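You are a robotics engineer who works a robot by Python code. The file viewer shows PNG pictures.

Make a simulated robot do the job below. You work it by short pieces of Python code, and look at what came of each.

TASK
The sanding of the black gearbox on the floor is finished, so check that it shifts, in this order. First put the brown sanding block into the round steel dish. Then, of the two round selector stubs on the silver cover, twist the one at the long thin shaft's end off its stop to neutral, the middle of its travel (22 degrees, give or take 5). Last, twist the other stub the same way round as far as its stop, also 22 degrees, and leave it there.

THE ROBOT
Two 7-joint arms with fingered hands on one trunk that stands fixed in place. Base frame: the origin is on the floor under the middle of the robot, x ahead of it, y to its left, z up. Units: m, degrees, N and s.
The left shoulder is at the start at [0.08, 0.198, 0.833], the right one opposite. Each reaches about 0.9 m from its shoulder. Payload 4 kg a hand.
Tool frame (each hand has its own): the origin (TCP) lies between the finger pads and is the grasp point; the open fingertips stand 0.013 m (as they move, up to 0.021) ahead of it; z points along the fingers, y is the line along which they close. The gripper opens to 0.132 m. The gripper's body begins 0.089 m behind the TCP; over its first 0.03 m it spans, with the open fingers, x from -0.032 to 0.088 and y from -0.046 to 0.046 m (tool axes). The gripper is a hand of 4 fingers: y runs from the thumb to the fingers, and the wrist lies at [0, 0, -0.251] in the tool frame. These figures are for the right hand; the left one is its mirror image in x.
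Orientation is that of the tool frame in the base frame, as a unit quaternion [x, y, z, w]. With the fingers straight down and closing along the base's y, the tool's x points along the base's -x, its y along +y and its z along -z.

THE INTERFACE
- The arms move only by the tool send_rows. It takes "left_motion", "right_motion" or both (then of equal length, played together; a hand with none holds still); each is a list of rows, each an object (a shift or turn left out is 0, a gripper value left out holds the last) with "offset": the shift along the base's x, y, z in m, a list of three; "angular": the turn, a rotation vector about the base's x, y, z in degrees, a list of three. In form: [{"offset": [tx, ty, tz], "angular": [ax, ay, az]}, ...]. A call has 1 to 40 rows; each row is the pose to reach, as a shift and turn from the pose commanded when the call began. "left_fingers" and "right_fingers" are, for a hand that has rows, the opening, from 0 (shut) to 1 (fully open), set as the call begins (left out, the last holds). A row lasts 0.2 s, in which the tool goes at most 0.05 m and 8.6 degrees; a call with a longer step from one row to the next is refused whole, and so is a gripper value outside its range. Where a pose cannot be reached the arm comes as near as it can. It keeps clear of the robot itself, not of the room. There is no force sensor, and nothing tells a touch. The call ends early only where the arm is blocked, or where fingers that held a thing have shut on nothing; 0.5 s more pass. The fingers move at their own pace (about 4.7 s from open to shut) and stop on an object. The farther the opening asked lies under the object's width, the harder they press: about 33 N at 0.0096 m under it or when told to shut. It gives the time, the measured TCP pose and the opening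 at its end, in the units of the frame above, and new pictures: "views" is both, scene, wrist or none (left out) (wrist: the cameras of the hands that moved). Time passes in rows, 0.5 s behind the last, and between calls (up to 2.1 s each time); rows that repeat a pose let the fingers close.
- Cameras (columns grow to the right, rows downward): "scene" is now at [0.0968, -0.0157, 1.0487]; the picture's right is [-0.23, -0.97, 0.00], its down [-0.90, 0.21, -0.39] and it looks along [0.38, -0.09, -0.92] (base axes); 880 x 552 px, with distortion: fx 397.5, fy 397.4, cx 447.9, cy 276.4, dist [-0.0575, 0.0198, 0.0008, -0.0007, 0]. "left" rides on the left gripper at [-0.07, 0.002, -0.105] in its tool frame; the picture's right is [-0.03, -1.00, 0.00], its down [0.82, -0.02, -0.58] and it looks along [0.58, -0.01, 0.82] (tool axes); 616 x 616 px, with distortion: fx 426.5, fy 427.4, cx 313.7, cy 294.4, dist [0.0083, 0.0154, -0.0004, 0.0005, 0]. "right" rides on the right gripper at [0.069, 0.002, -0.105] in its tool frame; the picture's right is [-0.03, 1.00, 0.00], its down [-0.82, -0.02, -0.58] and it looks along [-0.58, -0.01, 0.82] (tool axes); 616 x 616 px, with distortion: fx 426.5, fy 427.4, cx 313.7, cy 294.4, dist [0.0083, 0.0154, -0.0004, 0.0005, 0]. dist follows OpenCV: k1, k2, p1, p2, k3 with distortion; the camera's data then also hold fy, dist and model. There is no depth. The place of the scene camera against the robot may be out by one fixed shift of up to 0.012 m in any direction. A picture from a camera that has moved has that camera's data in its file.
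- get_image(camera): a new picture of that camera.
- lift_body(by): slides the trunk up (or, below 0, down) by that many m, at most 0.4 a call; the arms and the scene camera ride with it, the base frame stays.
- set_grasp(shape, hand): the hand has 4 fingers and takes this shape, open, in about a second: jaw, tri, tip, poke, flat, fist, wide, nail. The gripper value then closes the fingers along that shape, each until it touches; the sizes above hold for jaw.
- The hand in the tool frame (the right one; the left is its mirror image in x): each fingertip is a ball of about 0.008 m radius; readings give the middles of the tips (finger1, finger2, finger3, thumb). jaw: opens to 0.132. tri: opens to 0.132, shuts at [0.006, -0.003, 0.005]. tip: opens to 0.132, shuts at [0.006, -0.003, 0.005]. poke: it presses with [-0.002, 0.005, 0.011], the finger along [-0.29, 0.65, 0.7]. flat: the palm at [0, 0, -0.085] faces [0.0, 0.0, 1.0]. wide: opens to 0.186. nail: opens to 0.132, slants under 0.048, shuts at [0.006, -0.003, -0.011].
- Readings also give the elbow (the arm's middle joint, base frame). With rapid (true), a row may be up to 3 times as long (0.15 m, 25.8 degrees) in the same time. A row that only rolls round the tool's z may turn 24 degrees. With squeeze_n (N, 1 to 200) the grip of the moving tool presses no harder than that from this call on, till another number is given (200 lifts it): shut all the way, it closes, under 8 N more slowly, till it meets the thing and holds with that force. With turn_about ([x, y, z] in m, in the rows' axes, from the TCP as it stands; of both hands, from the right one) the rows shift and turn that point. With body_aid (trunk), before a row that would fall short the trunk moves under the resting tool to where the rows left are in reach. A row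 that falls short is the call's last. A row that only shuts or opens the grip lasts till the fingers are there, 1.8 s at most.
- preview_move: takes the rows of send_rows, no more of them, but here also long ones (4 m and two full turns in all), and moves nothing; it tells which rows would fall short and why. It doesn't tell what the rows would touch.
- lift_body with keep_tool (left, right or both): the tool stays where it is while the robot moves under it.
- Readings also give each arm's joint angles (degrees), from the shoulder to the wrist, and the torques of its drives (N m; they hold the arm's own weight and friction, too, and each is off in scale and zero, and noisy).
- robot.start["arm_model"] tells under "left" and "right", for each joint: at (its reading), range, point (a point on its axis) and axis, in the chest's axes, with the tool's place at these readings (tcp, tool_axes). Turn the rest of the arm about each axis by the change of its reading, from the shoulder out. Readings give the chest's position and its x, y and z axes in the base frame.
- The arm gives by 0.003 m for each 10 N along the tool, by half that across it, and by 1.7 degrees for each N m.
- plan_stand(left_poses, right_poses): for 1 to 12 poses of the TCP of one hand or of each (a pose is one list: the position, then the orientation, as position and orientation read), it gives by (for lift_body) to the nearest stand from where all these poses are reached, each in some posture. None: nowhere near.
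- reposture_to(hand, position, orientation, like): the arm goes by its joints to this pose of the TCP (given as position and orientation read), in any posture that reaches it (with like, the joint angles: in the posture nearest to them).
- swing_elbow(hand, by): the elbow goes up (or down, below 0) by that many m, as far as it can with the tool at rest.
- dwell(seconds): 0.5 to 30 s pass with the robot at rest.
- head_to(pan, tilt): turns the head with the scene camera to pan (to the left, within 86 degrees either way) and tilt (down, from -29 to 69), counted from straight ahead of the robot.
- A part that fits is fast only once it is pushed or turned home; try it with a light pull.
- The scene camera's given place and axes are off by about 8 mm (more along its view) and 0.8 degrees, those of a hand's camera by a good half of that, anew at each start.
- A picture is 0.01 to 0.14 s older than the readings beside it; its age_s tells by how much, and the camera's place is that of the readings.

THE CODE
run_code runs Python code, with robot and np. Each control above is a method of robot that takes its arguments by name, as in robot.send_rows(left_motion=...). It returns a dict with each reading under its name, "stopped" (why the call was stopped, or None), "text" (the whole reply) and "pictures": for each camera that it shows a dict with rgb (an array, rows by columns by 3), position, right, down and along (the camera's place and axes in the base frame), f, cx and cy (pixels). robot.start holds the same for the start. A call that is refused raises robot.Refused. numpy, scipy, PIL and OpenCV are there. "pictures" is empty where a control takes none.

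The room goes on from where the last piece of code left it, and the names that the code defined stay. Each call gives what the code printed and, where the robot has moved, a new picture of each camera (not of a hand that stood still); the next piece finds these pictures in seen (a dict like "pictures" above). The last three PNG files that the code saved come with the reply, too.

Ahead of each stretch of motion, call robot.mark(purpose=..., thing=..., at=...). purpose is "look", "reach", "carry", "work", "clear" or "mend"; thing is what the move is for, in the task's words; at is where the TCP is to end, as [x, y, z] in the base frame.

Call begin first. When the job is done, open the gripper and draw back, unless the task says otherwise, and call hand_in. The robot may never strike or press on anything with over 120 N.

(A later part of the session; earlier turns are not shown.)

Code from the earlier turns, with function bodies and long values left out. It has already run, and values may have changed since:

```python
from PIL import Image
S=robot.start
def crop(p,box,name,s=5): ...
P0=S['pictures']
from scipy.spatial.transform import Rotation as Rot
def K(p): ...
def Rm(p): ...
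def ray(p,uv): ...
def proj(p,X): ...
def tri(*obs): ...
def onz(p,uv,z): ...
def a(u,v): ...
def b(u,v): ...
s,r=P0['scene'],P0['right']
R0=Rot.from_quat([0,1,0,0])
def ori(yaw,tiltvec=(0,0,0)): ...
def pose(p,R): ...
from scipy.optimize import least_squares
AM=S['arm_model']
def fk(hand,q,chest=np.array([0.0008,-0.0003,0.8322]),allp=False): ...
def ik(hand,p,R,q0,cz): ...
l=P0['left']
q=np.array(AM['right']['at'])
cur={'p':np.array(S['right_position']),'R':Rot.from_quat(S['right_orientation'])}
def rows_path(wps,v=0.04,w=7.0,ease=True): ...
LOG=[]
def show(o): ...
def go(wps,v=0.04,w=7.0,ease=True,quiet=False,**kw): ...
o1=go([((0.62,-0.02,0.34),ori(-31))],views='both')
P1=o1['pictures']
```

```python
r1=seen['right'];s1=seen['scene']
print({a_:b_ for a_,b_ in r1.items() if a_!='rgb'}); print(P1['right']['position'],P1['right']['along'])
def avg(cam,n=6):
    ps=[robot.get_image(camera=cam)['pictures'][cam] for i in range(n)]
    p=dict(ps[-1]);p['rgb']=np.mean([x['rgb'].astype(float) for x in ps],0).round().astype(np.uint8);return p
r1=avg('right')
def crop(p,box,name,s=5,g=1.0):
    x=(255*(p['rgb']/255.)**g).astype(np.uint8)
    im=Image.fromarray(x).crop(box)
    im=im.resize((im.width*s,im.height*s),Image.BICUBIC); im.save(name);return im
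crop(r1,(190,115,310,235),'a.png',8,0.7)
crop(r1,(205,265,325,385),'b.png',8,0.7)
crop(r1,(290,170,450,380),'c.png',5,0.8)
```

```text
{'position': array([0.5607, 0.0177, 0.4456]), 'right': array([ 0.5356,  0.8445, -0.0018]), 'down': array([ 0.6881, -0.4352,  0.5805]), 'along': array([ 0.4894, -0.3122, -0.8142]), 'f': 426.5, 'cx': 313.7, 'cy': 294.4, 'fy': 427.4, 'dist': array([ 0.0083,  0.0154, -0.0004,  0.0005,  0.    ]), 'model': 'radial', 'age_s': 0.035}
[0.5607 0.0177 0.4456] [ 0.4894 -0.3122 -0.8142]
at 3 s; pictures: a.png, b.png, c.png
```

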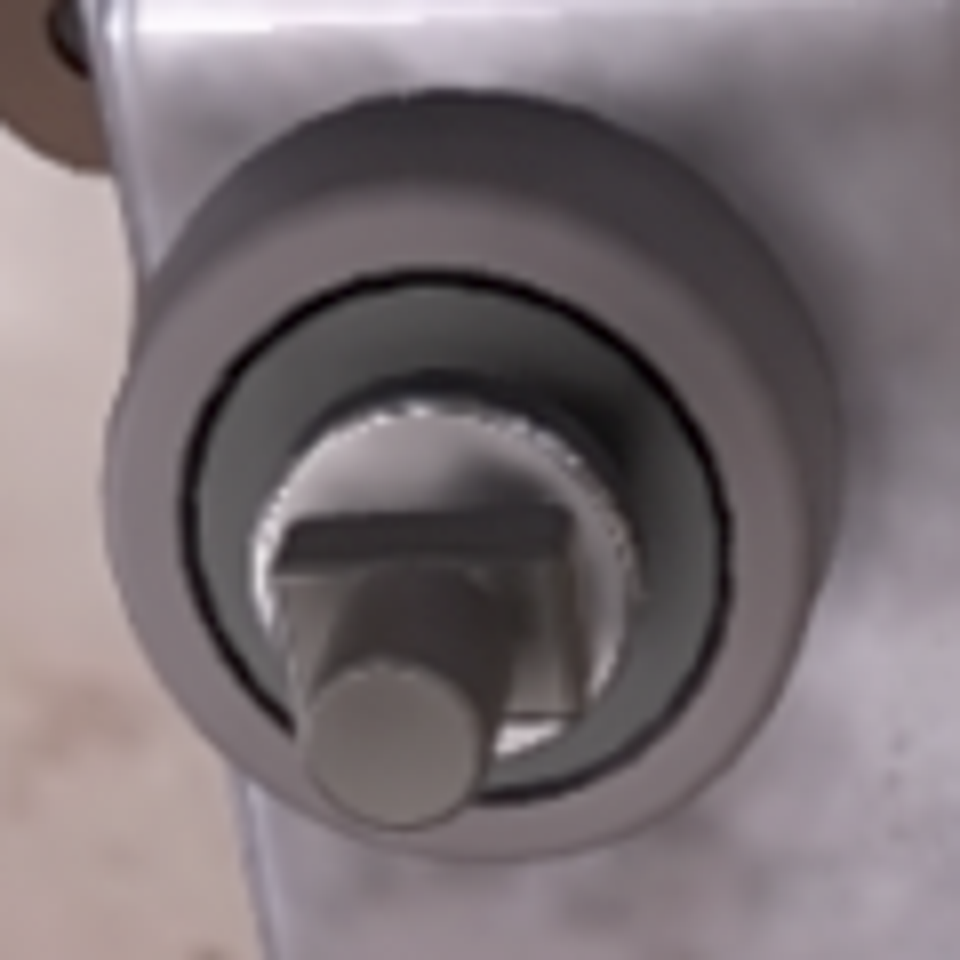

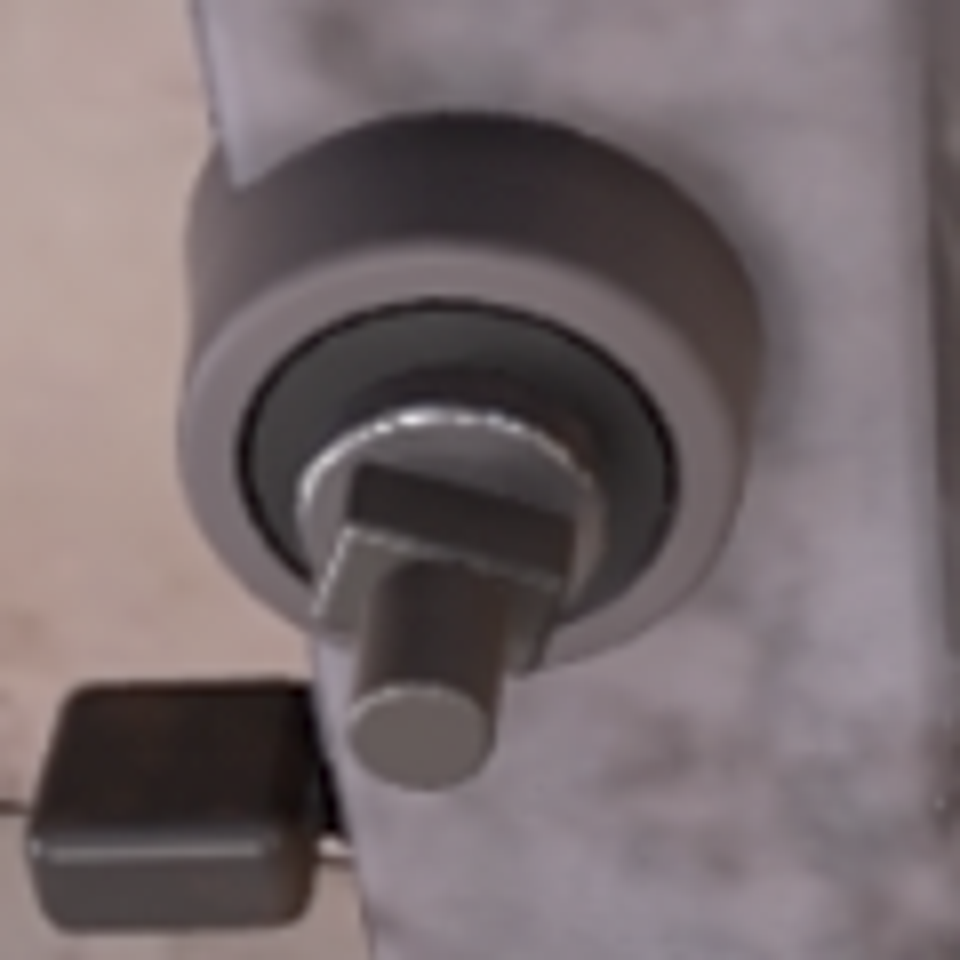

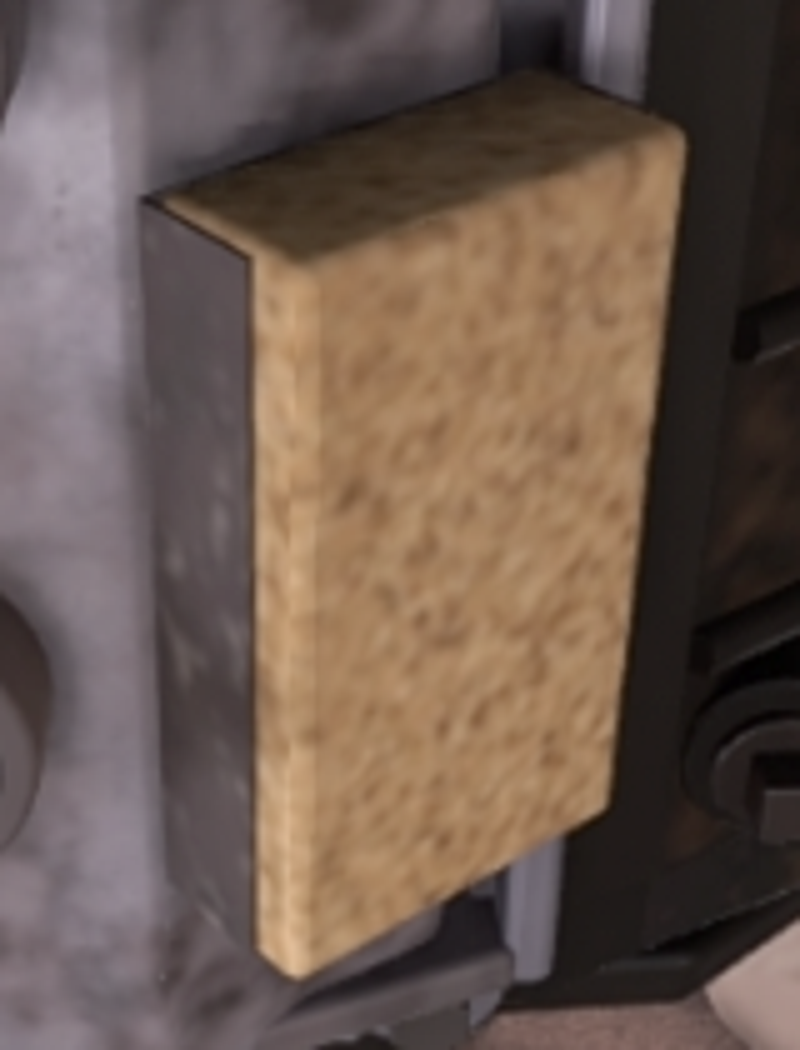

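```python
from PIL import ImageDraw
def c(x0,y0,sc,u,v): return (x0+u/sc-.5,y0+v/sc-.5)
OBS={
'far':{'s':(420.8,179.5),'r':(450.6,432.4),'r1':(257,356.6)},
'near':{'s':(407.7,211.6),'r':(521.4,375.4),'r1':(238.5,207.6)},
'boltR':{'s':a(403,717),'r':b(768,123),'r1':(218,67)},
'board':{'s':a(680,662),'r':b(132,95),'r1':(120,201)},
'blockFR':{'s':c(360,150,11,500,222),'r':c(400,300,7,460,1022),'r1':c(290,170,5,300,978)},
}
CAM={'s':s,'r':r,'r1':r1}
for k,v in OBS.items():
    print(k,tri((r,v['r']),(r1,v['r1'])),tri((s,v['s']),(r1,v['r1'])))
def tipsW(o):
    return np.array(o['right_position'])+Rot.from_quat(o['right_orientation']).apply(o['right_fingertips'])
def overlay(p,X,name,box=None,sc=2,g=0.6,rad=None,lines=None):
    box=box or (0,0,p['rgb'].shape[1],p['rgb'].shape[0])
    im=crop(p,box,name,sc,g);d=ImageDraw.Draw(im)
    f=lambda X:(proj(p,X)+.5-np.array(box[:2]))*sc
    if X is not None:
      for x,(u,v) in zip(np.atleast_2d(X),f(X)):
        rr=3 if rad is None else rad*p['f']/((x-p['position'])@p['along'])*sc
        d.ellipse([u-rr,v-rr,u+rr,v+rr],outline=(0,255,0));d.point([u,v],fill=(255,0,0))
    for L in lines or []: d.line([tuple(t) for t in f(L)],fill=(0,255,255))
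    im.save(name)
overlay(r1,tipsW(o1),'a.png',rad=0.008)
LT=np.array(S['left_position'])+Rot.from_quat(S['left_orientation']).apply(S['left_fingertips'])
overlay(s,np.r_[tipsW(S),LT],'b.png',(290,180,560,300),5,rad=0.008)
```

```text
far (array([ 0.6925, -0.1066,  0.2584]), [0.0011, 0.0011]) (array([ 0.6683, -0.0858,  0.2888]), [0.0031, 0.0031])
near (array([ 0.6111, -0.0563,  0.2588]), [0.001, 0.001]) (array([ 0.6018, -0.0446,  0.2742]), [0.0078, 0.0078])
boltR (array([ 0.5615, -0.0465,  0.1778]), [0.0006, 0.0006]) (array([ 0.558 , -0.0374,  0.1774]), [0.0101, 0.0101])
board (array([ 0.5949, -0.1978,  0.1069]), [0.001, 0.001]) (array([ 0.5889, -0.184 ,  0.1187]), [0.0078, 0.0078])
blockFR (array([ 0.751 , -0.0743,  0.2329]), [0.0012, 0.0012]) (array([ 0.7103, -0.0552,  0.2784]), [0.001, 0.001])
at 3 s; pictures: a.png, b.png
```

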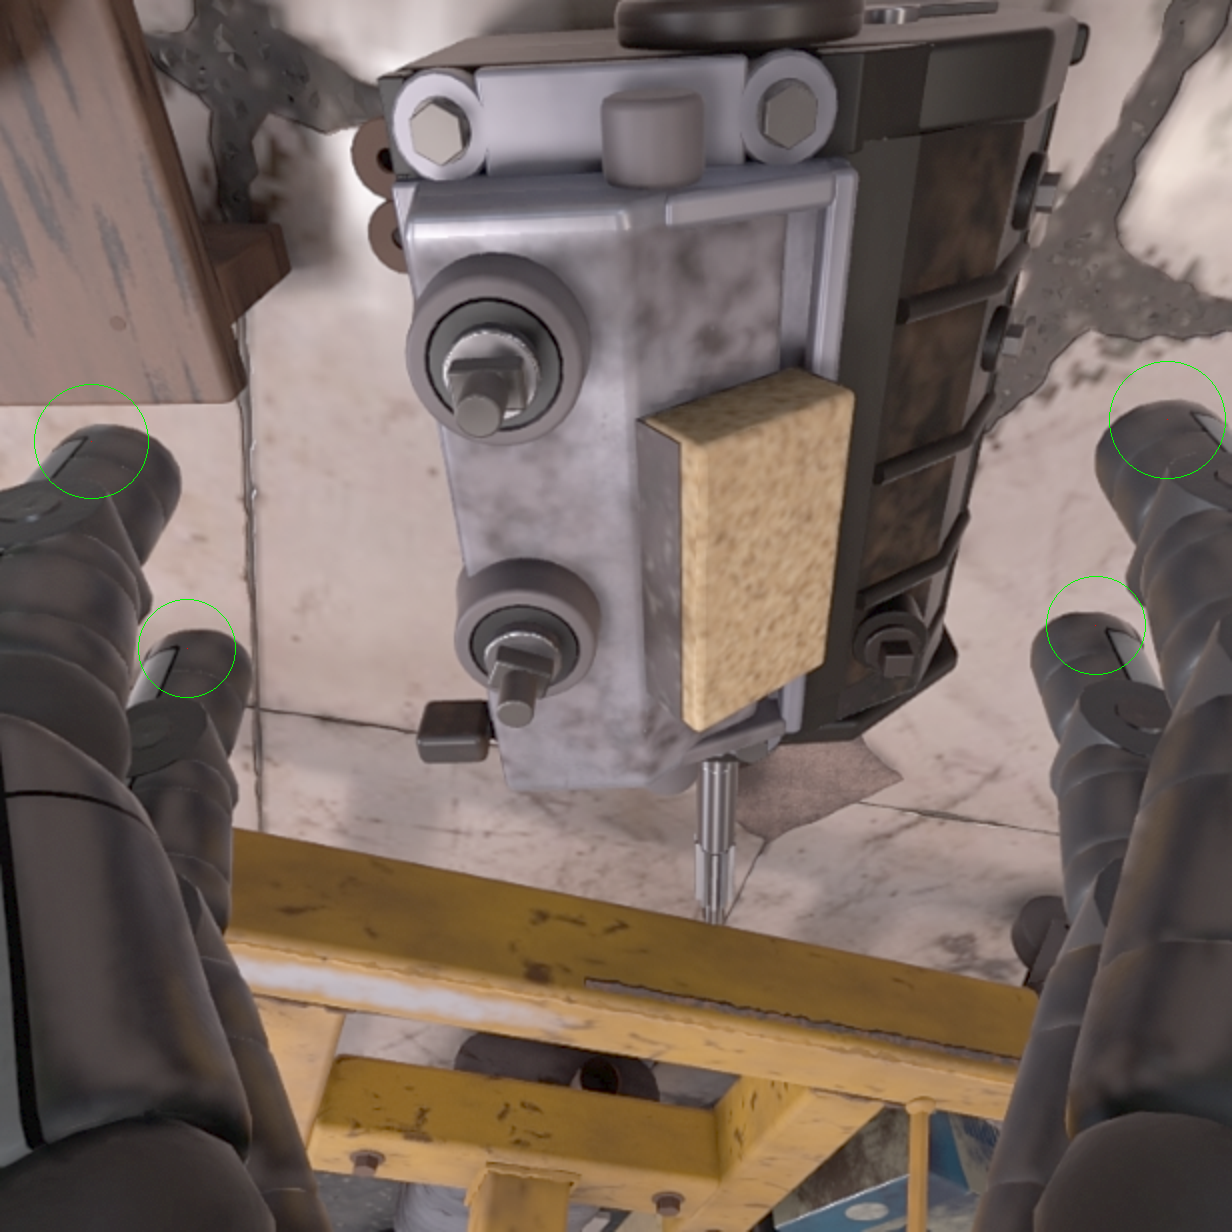

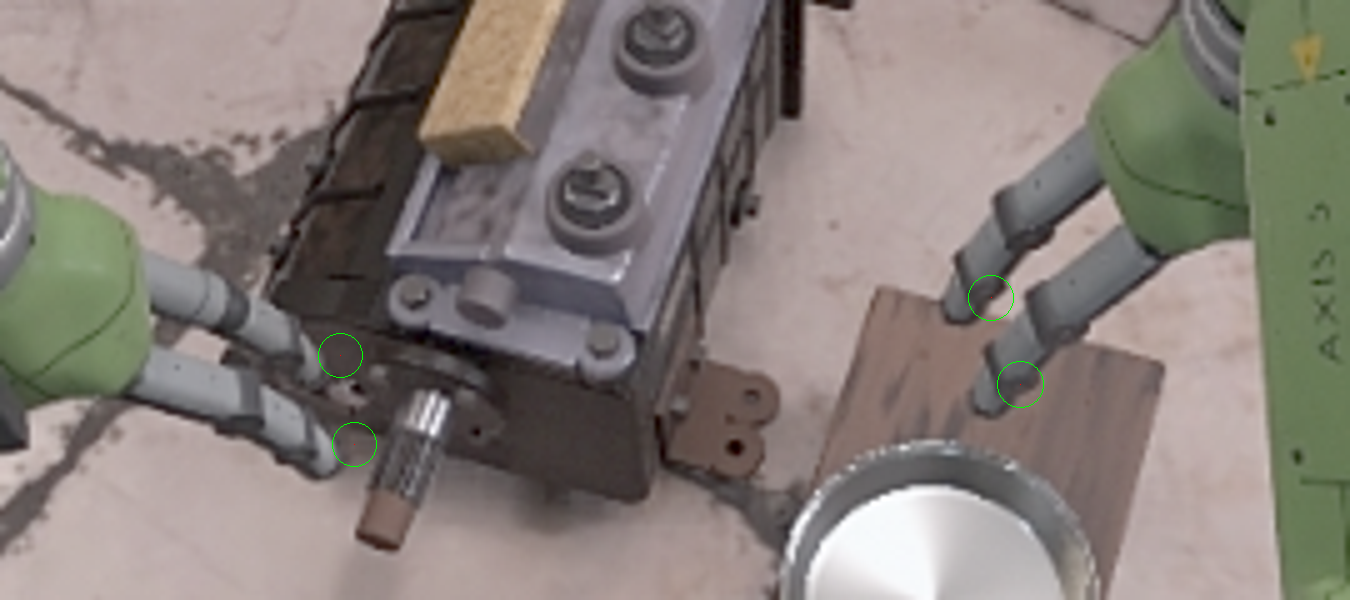

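```python
def corr(p,e):
    q=dict(p);M=Rm(p);q['position']=p['position']+M@e[:3];M2=M@Rot.from_rotvec(e[3:6]).as_matrix()
    q['right'],q['down'],q['along']=M2.T;return q
c5=lambda u,v:c(290,170,5,u,v); c11=lambda u,v:c(360,150,11,u,v)
BO=[((-1,-1,1),'r1',c5(307,270)),((-1,1,1),'r1',c5(690,133)),((1,-1,1),'r1',c5(298,984)),((1,1,1),'r1',c5(611,808)),((-1,-1,-1),'r1',c5(141,199)),((-1,1,-1),'r1',c5(533,64)),
    ((1,-1,1),'r',c(400,300,7,458,1028)),
    ((-1,-1,1),'s',c11(345,603)),((-1,1,1),'s',c11(153,633)),((1,-1,1),'s',c11(495,213)),((1,1,1),'s',c11(302,265)),((-1,-1,-1),'s',c11(408,668)),((-1,1,-1),'s',c11(218,695))]
names=['far','near','boltR','board']
def f(x):
    eh,es=x[:6],x[6:12];C={'s':corr(s,es),'r':corr(r,eh),'r1':corr(r1,eh)}
    res=[eh[:3]/0.003,eh[3:]/0.005,es[:3]/0.009,es[3:]/0.01]
    bc,br,bd=x[12:15],Rot.from_euler('ZYX',x[15:18]),x[18:21]
    for sg,cn,uv in BO: res.append((proj(C[cn],bc+br.apply(np.array(sg)*bd/2))[0]-uv)/1.0)
    for i,n in enumerate(names):
        for cn,uv in OBS[n].items(): res.append((proj(C[cn],x[21+3*i:24+3*i])[0]-uv)/0.7)
    return np.concatenate(res)
x0=np.r_[np.zeros(12),0.7,-0.03,0.21,np.radians([-31,0,-25]),0.11,0.055,0.03,np.concatenate([tri((r,OBS[n]['r']),(r1,OBS[n]['r1']))[0] for n in names])]
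o=least_squares(f,x0,x_scale=0.01);x=o.x
print(o.cost,x[:6],x[6:12]);print('block',x[12:15],np.degrees(x[15:18]),x[18:21]);print(x[21:].reshape(-1,3));print(f(x).round(1))
sd=np.sqrt(np.diag(np.linalg.inv(o.jac.T@o.jac)));print(sd)
eh,es=x[:6],x[6:12];bc,br,bd=x[12:15],Rot.from_euler('ZYX',x[15:18]),x[18:21]
```

```text
10.335711626462897 [-0.0013 -0.0013 -0.0017 -0.0032  0.0003  0.0029] [ 0.0056 -0.0062  0.0082  0.0036  0.0103  0.0052]
block [ 0.7127 -0.0345  0.2056] [-30.1155  -0.6316 -35.4397] [0.1074 0.0617 0.0281]
[[ 0.6916 -0.1076  0.2594]
 [ 0.6099 -0.057   0.2598]
 [ 0.5605 -0.0469  0.1788]
 [ 0.5939 -0.1985  0.1076]]
[-0.4 -0.4 -0.6 -0.6  0.1  0.6  0.6 -0.7  0.9  0.4  1.   0.5 -1.2  0.9
  0.5 -0.7 -0.4  0.1  0.3 -0.4  1.8 -0.9 -0.7  0.7  0.   0.6 -0.8 -0.3
 -0.4  0.  -0.1  0.3  0.6 -0.1  0.9  0.5  1.1  0.8  0.5 -0.  -0.1  0.5
  0.1 -0.3 -0.6  0.1 -0.2  0.1 -0.1 -0.  -0.1 -0.9  0.3 -0.6 -0.   0.2
 -0.6 -0.  -0.3  0.2 -0.  -0.2]
[0.0023 0.0028 0.0028 0.0038 0.0036 0.0039 0.0062 0.0064 0.0066 0.0063
 0.0062 0.0065 0.0021 0.0023 0.0041 0.0072 0.0158 0.0172 0.0012 0.0014
 0.0009 0.0018 0.0021 0.0035 0.0021 0.0023 0.0034 0.0023 0.0025 0.0036
 0.0021 0.0023 0.0039]
at 3 s; pictures: none, as the robot has not moved
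```

```python
R1=corr(r1,eh);Rr=corr(r,eh);Ss=corr(s,es)
FAR,NEAR=x[21:24].copy(),x[24:27].copy()
def fitcirc(p,pts,axis):
    def f(y): return [np.linalg.norm(onz(p,uv,y[0])[:2]-axis[:2])-y[1] for uv in pts]
    o=least_squares(f,[axis[2]-0.02,0.015],x_scale=0.001);return o.x,np.abs(o.fun).max().round(4)
cf=lambda u,v:c(205,265,8,u,v); cn_=lambda u,v:c(190,115,8,u,v)
print('far stud',fitcirc(R1,[cf(*t) for t in [(350,732),(420,682),(491,742),(420,791)]],FAR))
print('far shaft',fitcirc(R1,[cf(*t) for t in [(298,515),(350,435),(440,406),(540,435),(606,530)]],FAR))
print('far seal',fitcirc(R1,[cf(*t) for t in [(238,465),(310,340),(440,298),(600,350),(680,490),(630,590),(270,550)]],FAR))
print('far boss',fitcirc(R1,[cf(*t) for t in [(182,460),(440,240),(745,490),(640,635),(250,590)]],FAR))
print('far boss base',fitcirc(R1,[cf(*t) for t in [(245,185),(460,112),(650,165),(760,320)]],FAR))
print('near shaft',fitcirc(R1,[cn_(*t) for t in [(251,570),(310,445),(420,400),(560,445),(637,580),(600,700)]],NEAR))
print('near seal',fitcirc(R1,[cn_(*t) for t in [(182,510),(430,268),(733,550),(520,803)]],NEAR))
for z in [0.240,0.242,0.244,0.246]:
    k=np.array([onz(R1,cf(*t),z)-FAR for t in [(347,530),(566,583),(528,675),(313,620)]])[:,:2]
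    print(z,k.mean(0),np.linalg.norm(k[1]-k[0]),np.linalg.norm(k[3]-k[0]),np.degrees(np.arctan2(*(k[1]-k[0])[::-1])),np.degrees(np.arctan2(*(k[3]-k[0])[::-1])))
    k=np.array([onz(R1,cn_(*t),z)-NEAR for t in [(272,577),(556,552),(570,718)]])[:,:2]
    print('  near',(k[0]+k[2])/2,np.linalg.norm(k[1]-k[0]),np.linalg.norm(k[2]-k[1]),np.degrees(np.arctan2(*(k[1]-k[0])[::-1])))
print('line',np.degrees(np.arctan2(*(FAR-NEAR)[1::-1])))
print('rim',tri((R1,(425,84)),(Ss,c11(88,885))))
print('boltL',tri((R1,(394,58)),(Ss,(372.2,238.1))))
for z in [0.108,0.112]: print('dish',onz(Rr,(386,105),z),onz(Ss,a(733,982),z))
D=onz(Rr,(386,105),0.11)
c3=lambda u,v:c(220,0,3,u,v)
print('dish floor',fitcirc(Rr,[c3(*t) for t in [(286,315),(530,58),(717,260),(480,526),(650,440),(360,130)]],D))
print('dish rim',fitcirc(Rr,[c3(*t) for t in [(244,320),(550,7),(792,270),(490,596),(720,480),(340,110)]],D))
```

```text
far stud (array([0.2597, 0.0055]), np.float64(0.0002))
far shaft (array([0.2356, 0.0124]), np.float64(0.0002))
far seal (array([0.2293, 0.0182]), np.float64(0.0003))
far boss (array([0.228 , 0.0232]), np.float64(0.0003))
far boss base (array([0.2122, 0.0249]), np.float64(0.0005))
near shaft (array([0.2359, 0.0123]), np.float64(0.0002))
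near seal (array([0.2292, 0.0182]), np.float64(0.0001))
0.24 [ 0.003 -0.003] 0.017940305735049622 0.010176966658188668 39.43301995549595 -53.255686016873405
  near [ 0.0014 -0.0022] 0.018067241193992004 0.011081734952121636 62.70220265966756
0.242 [ 0.0016 -0.0018] 0.017766281224179236 0.010078248070501767 39.433019955496135 -53.255686016873916
  near [ 0.0009 -0.0014] 0.01789198538408589 0.01097423993318947 62.70220265966741
0.244 [ 0.0003 -0.0005] 0.017592256713309037 0.009979529482814978 39.433019955495936 -53.25568601687333
  near [ 0.0004 -0.0007] 0.01771672957417972 0.010866744914257412 62.70220265966757
0.246 [-0.001   0.0007] 0.017418232202438672 0.009880810895128055 39.433019955496185 -53.25568601687375
  near [-0.0002  0.0001] 0.0175414737642736 0.010759249895325245 62.70220265966741
line -31.78114680865273
rim (array([0.628 , 0.0459, 0.1873]), [0.0, 0.0])
boltL (array([0.6099, 0.0386, 0.1746]), [0.0006, 0.0006])
dish [ 0.4098 -0.1719  0.108 ] [ 0.4114 -0.1787  0.108 ]
dish [ 0.409  -0.1725  0.112 ] [ 0.41  -0.178  0.112]
dish floor (array([0.1075, 0.0659]), np.float64(0.0006))
dish rim (array([0.142 , 0.0774]), np.float64(0.0008))
at 3 s; pictures: none, as the robot has not moved
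```

```python
def gori(yaw,roll,pitch):
    return Rot.from_euler('ZXY',[yaw,roll,-pitch],degrees=True)*R0
CZ=0.594;CH=np.array([0.0008,-0.0003,CZ])
ql=np.array(AM['left']['at']);qr=np.array(o1['right_joint angles'])
for al in (-0.01,-0.02):
 for pit in (16,19,22,25):
    g=bc+br.apply([al,0,0.004]);print(al,pit,g,ik('left',g,gori(-30.5,-31,pit),ql,CZ))
pre=np.array([0.63,0.06,0.33])
for cz in (0.83,0.7,CZ): print('pre',ik('left',pre,gori(-30.5,-31,20),ql,cz))
def segs(hand,q):
    P,A,pts=fk(hand,q,CH,True);pp=[pts[1],pts[2],pts[3],pts[4],pts[5],P]
    return np.concatenate([np.linspace(pp[i],pp[i+1],12) for i in range(5)])
Ls=[]
for p in [(0.47,-0.06,0.29),(0.41,-0.15,0.22),(0.40,-0.16,0.13)]:
    o=ik('left',np.array(p),gori(-45,4,20),ql,CZ);print(p,o);Ls.append(segs('left',o[0]))
for p in [(0.65,-0.2,0.34),(0.63,-0.3,0.34),(0.62,-0.36,0.34),(0.60,-0.42,0.34)]:
    o=ik('right',np.array(p),gori(38,0,5),qr,CZ);A=segs('right',o[0])
    print(p,o,[np.linalg.norm(A[:,None]-B[None],axis=2).min().round(3) for B in Ls], ik('right',np.array(p),gori(38,0,5),qr,0.83))
```

```text
-0.01 16 [ 0.7052 -0.0275  0.2088] (array([ -7.5,  74.1, -12.1,  18.8,  62.8, -93.1,  93.1]), np.float64(7.4), np.float64(1.1))
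-0.01 19 [ 0.7052 -0.0275  0.2088] (array([ -7.2,  73.6, -12. ,  18.8,  63.2, -90.7,  91.2]), np.float64(0.7), np.float64(0.1))
-0.01 22 [ 0.7052 -0.0275  0.2088] (array([ -6.9,  56.9,   5.6,  25. ,  65.3, -94.9,  96.9]), np.float64(0.0), np.float64(0.0))
-0.01 25 [ 0.7052 -0.0275  0.2088] (array([ -6.7,  49.1,  12.7,  28.7,  65.9, -94.5,  98.1]), np.float64(0.0), np.float64(0.0))
-0.02 16 [ 0.6966 -0.0225  0.2087] (array([ -7.1,  73.9, -12.1,  18.8,  63.4, -94.4,  93.2]), np.float64(2.0), np.float64(0.3))
-0.02 19 [ 0.6966 -0.0225  0.2087] (array([ -6.8,  58.9,   4. ,  24.2,  65.7, -98.2,  98.1]), np.float64(0.0), np.float64(0.0))
-0.02 22 [ 0.6966 -0.0225  0.2087] (array([ -6.6,  50.4,  12. ,  28. ,  66.5, -98.3,  99.7]), np.float64(0.0), np.float64(0.0))
-0.02 25 [ 0.6966 -0.0225  0.2087] (array([ -6.3,  44.2,  17.3,  31.1,  66.8, -97.1, 100.2]), np.float64(0.0), np.float64(0.0))
pre (array([  1.2,  31.8,  17.8,  33.2,  66.9, -98.7,  89.2]), np.float64(0.0), np.float64(0.0))
pre (array([   1.2,   23.7,   38. ,   41.2,   78.7, -121.8,  112.9]), np.float64(0.0), np.float64(0.0))
pre (array([   1.2,   26.1,   50. ,   38.5,   90.4, -137.4,  130.3]), np.float64(0.0), np.float64(0.0))
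(0.47, -0.06, 0.29) (array([ -33.2,  -13.4,   68. ,   74. ,   53.4, -138.8,  130.8]), np.float64(0.0), np.float64(0.0))
(0.41, -0.15, 0.22) (array([ -49.2,  -13.2,   59.9,   71.7,   37.1, -122.3,  134. ]), np.float64(0.0), np.float64(0.0))
(0.4, -0.16, 0.13) (array([ -51.2,  -13.7,   51.3,   67.5,   26.6, -103.5,  127.4]), np.float64(0.0), np.float64(0.0))
(0.65, -0.2, 0.34) (array([  1.6,  34.6,  66.7,   7.7, 134.2, 133.1,   2.3]), np.float64(0.0), np.float64(0.0)) [np.float64(0.192), np.float64(0.122), np.float64(0.171)] (array([  1.6,  33.6,  17.8,  40.8, 149. , 107.3,  16.2]), np.float64(0.0), np.float64(0.0))
(0.63, -0.3, 0.34) (array([ 12.3,  32.5,  71.6,   4.1, 135.1, 132.8,  -8. ]), np.float64(0.0), np.float64(0.0)) [np.float64(0.249), np.float64(0.161), np.float64(0.195)] (array([ 12.3,  30.3,  21.2,  41.7, 148.5, 109.5,   4.5]), np.float64(0.0), np.float64(0.0))
(0.62, -0.36, 0.34) (array([ 18.6,  35.1,  69.8,   2.1, 136.3, 131.6, -13.4]), np.float64(0.0), np.float64(0.0)) [np.float64(0.278), np.float64(0.182), np.float64(0.209)] (array([ 18.6,  32.4,  20.2,  39.4, 149.4, 108.5,  -1.3]), np.float64(0.0), np.float64(0.0))
(0.6, -0.42, 0.34) (array([ 25.1,  36.4,  68.3,   2. , 136.4, 131.8, -20.1]), np.float64(0.0), np.float64(0.0)) [np.float64(0.303), np.float64(0.202), np.float64(0.222)] (array([ 25.1,  33.6,  19.9,  37.6, 149.9, 108. ,  -7.7]), np.float64(0.0), np.float64(0.0))
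at 3 s; pictures: none, as the robot has not moved
```

```python
CUR={'right':dict(cur),'left':{'p':np.array(o1['left_position']),'R':Rot.from_quat(o1['left_orientation'])}}
def rows_h(hand,wps,v=0.04,w=7.0,ease=True,n=None):
    cu=CUR[hand]
    P=[cu['p']]+[np.array(t[0],float) for t in wps];Rs=[cu['R']]+[t[1] for t in wps]
    L=[max(np.linalg.norm(P[i+1]-P[i])/(wps[i][2] if len(wps[i])>2 else v),np.degrees((Rs[i+1]*Rs[i].inv()).magnitude())/w,1e-6) for i in range(len(wps))]
    C=np.r_[0,np.cumsum(L)];T=C[-1]
    n=n or int(np.ceil(T))+(1 if ease and T>1 else 0)
    st=np.ones(n)
    if ease and n>2: st[0]=st[-1]=0.5
    ss=np.cumsum(st)/st.sum()*T;rows=[]
    for t_ in ss:
        i=max(min(np.searchsorted(C,t_-1e-9)-1,len(L)-1),0);f=(t_-C[i])/L[i]
        p=P[i]+f*(P[i+1]-P[i]);R=Rot.from_rotvec(f*(Rs[i+1]*Rs[i].inv()).as_rotvec())*Rs[i]
        rows.append({'offset':[float(t) for t in p-cu['p']],'angular':[float(t) for t in np.degrees((R*cu['R'].inv()).as_rotvec())]})
    return rows
def show(o,h='right'):
    for k in ['stopped','t']+[h+'_'+k for k in ['position','orientation','grip_width','fingertips','joint angles','joint torques']]+['chest position']: print(k,o.get(k))
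def sync(o,h): CUR[h]={'p':np.array(o[h+'_position']),'R':Rot.from_quat(o[h+'_orientation'])}
def go(h,wps,v=0.04,w=7.0,ease=True,fingers=None,n=None,**kw):
    kw[h+'_motion']=rows_h(h,wps,v,w,ease,n)
    if fingers is not None: kw[h+'_fingers']=fingers
    o=robot.send_rows(**kw);LOG.append(o)
    if o['stopped']: print(o['text']);sync(o,h)
    else: CUR[h]={'p':np.array(wps[-1][0],float),'R':wps[-1][1]}
    show(o,h);print('err',np.array(o[h+'_position'])-CUR[h]['p'],np.degrees((Rot.from_quat(o[h+'_orientation'])*CUR[h]['R'].inv()).as_rotvec()));return o
wl=[((0.64,0.06,0.33),gori(-30.5,-31,20))];wr=[((0.62,-0.34,0.33),gori(38,0,5))]
n=max(len(rows_h('left',wl)),len(rows_h('right',wr)))
A_,B_=rows_h('left',wl,n=n),rows_h('right',wr,n=n)
pv=robot.preview_move(left_motion=A_,right_motion=B_)['text'];print(pv)
if pv.startswith('every row is in reach'):
    robot.mark(purpose='reach',thing='brown sanding block',at=[0.64,0.06,0.33])
    o2=robot.send_rows(left_motion=A_,right_motion=B_,left_fingers=0.72)
    show(o2,'left');show(o2)
    if not o2['stopped']:
        CUR['left']={'p':np.array(wl[0][0]),'R':wl[0][1]};CUR['right']={'p':np.array(wr[0][0]),'R':wr[0][1]}
        print(o2['trunk travel left (down, up)'])
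        o3=robot.lift_body(by=-0.236,keep_tool='both');print(o3['text'])
```

```text
every row is in reach
left fingertips at the last pose, as now bent (base frame): [[0.689, 0.106, 0.293], [0.657, 0.118, 0.282], [0.592, 0.008, 0.358], [0.624, -0.003, 0.369]]
right fingertips at the last pose, as now bent (base frame): [[0.56, -0.293, 0.324], [0.588, -0.27, 0.328], [0.679, -0.387, 0.328], [0.651, -0.409, 0.324]]
stopped None
t 6.3
left_position [0.6407, 0.0595, 0.3291]
left_orientation [0.205, 0.928, -0.298, 0.092]
left_grip_width 0.0943
left_fingertips [[-0.0184, 0.0558, 0.0041], [0.0176, 0.055, 0.0045], [0.0179, -0.0559, 0.0052], [-0.0171, -0.0544, 0.0044]]
left_joint angles [1.1, 35.0, 17.2, 28.6, 66.1, -96.3, 86.8]
left_joint torques [0.25, 18.2, 13.36, 7.45, 0.7, 0.31, 0.02]
chest position [0.002, -0.0005, 0.8304]
stopped None
t 6.3
right_position [0.6185, -0.3399, 0.3309]
right_orientation [-0.325, 0.944, 0.015, 0.043]
right_grip_width 0.1318
right_fingertips [[0.018, 0.0739, 0.0046], [-0.0176, 0.0746, 0.0048], [-0.0182, -0.0734, 0.0044], [0.0186, -0.0749, 0.005]]
right_joint angles [16.7, 29.8, 20.2, 42.9, 149.2, 109.1, 0.2]
right_joint torques [0.42, 15.54, 12.31, 6.6, -0.01, -0.01, 0.02]
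chest position [0.002, -0.0005, 0.8304]
[-0.242, 0.598]
t: 10.3
left_position: [0.6413, 0.0589, 0.3315]
left_orientation: [0.205, 0.928, -0.298, 0.092]
left_grip_width: 0.0943
left_shape: jaw
left_fingertips: [[-0.0184, 0.0558, 0.0041], [0.0176, 0.055, 0.0045], [0.0179, -0.0559, 0.0052], [-0.0171, -0.0544, 0.0044]]
left_joint angles: [1.1, 29.1, 25.2, 41.8, 73.6, -113.3, 104.0]
left_joint torques: [0.21, 17.11, 14.19, 7.87, 0.66, 0.47, 0.06]
left_elbow: [0.3192, 0.2028, 0.5393]
right_position: [0.6184, -0.3408, 0.3337]
right_orientation: [-0.325, 0.944, 0.015, 0.043]
right_grip_width: 0.1318
right_shape: jaw
right_fingertips: [[0.018, 0.0739, 0.0046], [-0.0176, 0.0746, 0.0048], [-0.0182, -0.0734, 0.0044], [0.0186, -0.0749, 0.005]]
right_joint angles: [16.8, 29.1, 24.4, 52.2, 138.4, 128.5, -9.9]
right_joint torques: [0.06, 16.11, 12.03, 6.39, 0.02, -0.09, 0.04]
right_elbow: [0.31, -0.2662, 0.5371]
right hand out of reach, approached as far as the arm can: row 1
trunk travel left (down, up): [-0.164, 0.676]
chest position: [0.0026, -0.0008, 0.7549]
chest axes: [[1.0, 0.0, -0.0033], [0.0, 1.0, 0.0005], [0.0033, -0.0005, 1.0]]
head pan, tilt: [-13.3, 66.9]
at 10 s; pictures: scene, right, left
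```

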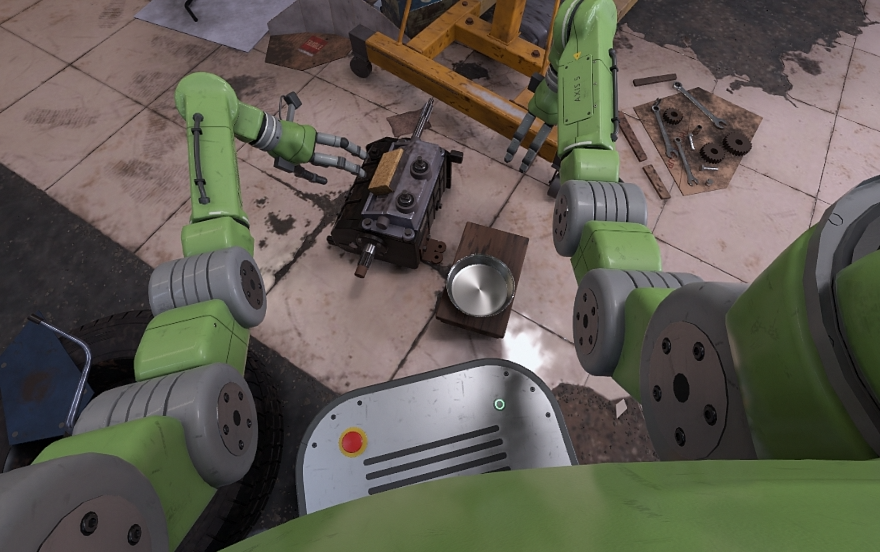

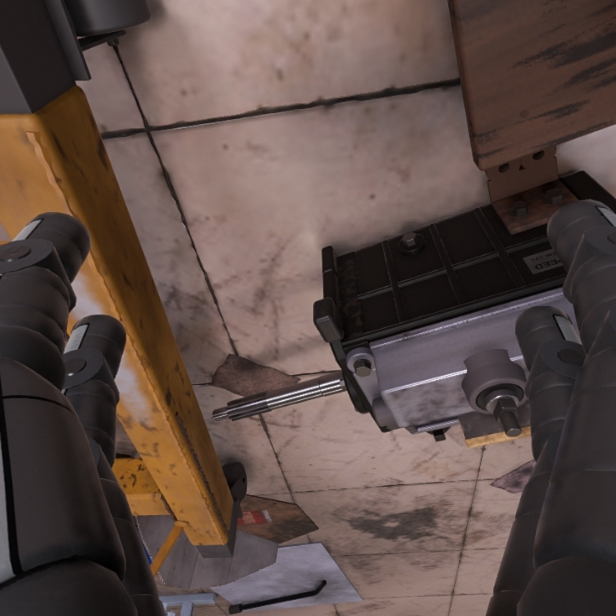

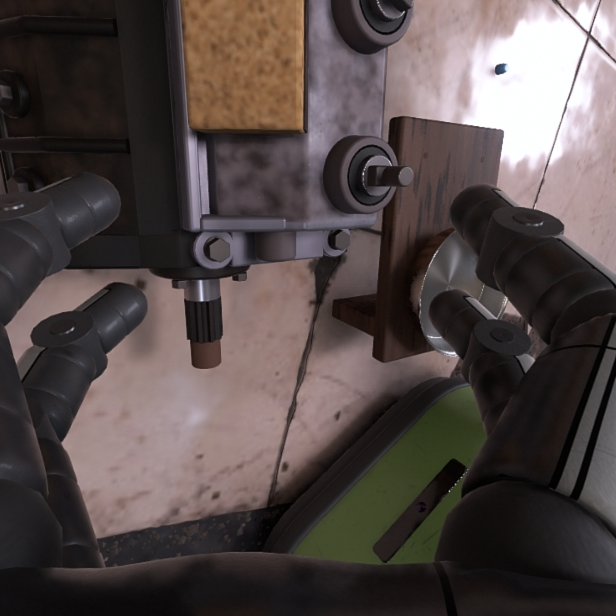

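```python
r2=avg('right');l2=avg('left');s2=avg('scene',3)
robot.mark(purpose='reach',thing='brown sanding block',at=[0.64,0.06,0.33])
o4=robot.lift_body(by=-0.16,keep_tool='both');print(o4['text'])
crop(r2,(440,335,560,455),'a.png',8,0.7)
crop(l2,(160,0,440,280),'b.png',4,0.7)
crop(r2,(200,220,460,450),'c.png',4,0.6)
```

```text
t: 13.6
left_position: [0.6409, 0.0587, 0.3328]
left_orientation: [0.205, 0.928, -0.298, 0.092]
left_grip_width: 0.0943
left_shape: jaw
left_fingertips: [[-0.0184, 0.0558, 0.0041], [0.0176, 0.055, 0.0045], [0.0179, -0.0559, 0.0052], [-0.0171, -0.0544, 0.0044]]
left_joint angles: [1.1, 29.0, 27.8, 47.1, 79.4, -122.8, 114.0]
left_joint torques: [0.25, 17.62, 14.01, 8.11, 0.69, 0.54, 0.04]
left_elbow: [0.3221, 0.2009, 0.5013]
right_position: [0.6185, -0.3406, 0.3338]
right_orientation: [-0.325, 0.944, 0.016, 0.043]
right_grip_width: 0.1318
right_shape: jaw
right_fingertips: [[0.018, 0.0739, 0.0046], [-0.0176, 0.0746, 0.0048], [-0.0182, -0.0734, 0.0044], [0.0186, -0.0749, 0.005]]
right_joint angles: [16.8, 30.3, 27.4, 54.8, 130.1, 140.8, -17.8]
right_joint torques: [-0.15, 16.03, 12.09, 6.22, 0.04, -0.1, 0.05]
right_elbow: [0.3128, -0.2691, 0.5032]
right hand out of reach, approached as far as the arm can: row 1
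trunk travel left (down, up): [-0.117, 0.723]
chest position: [0.0032, 0.0008, 0.707]
chest axes: [[1.0, 0.0, -0.0033], [0.0, 1.0, 0.0005], [0.0033, -0.0005, 1.0]]
head pan, tilt: [-13.3, 66.9]
at 14 s; pictures: scene, a.png, b.png, c.png
```

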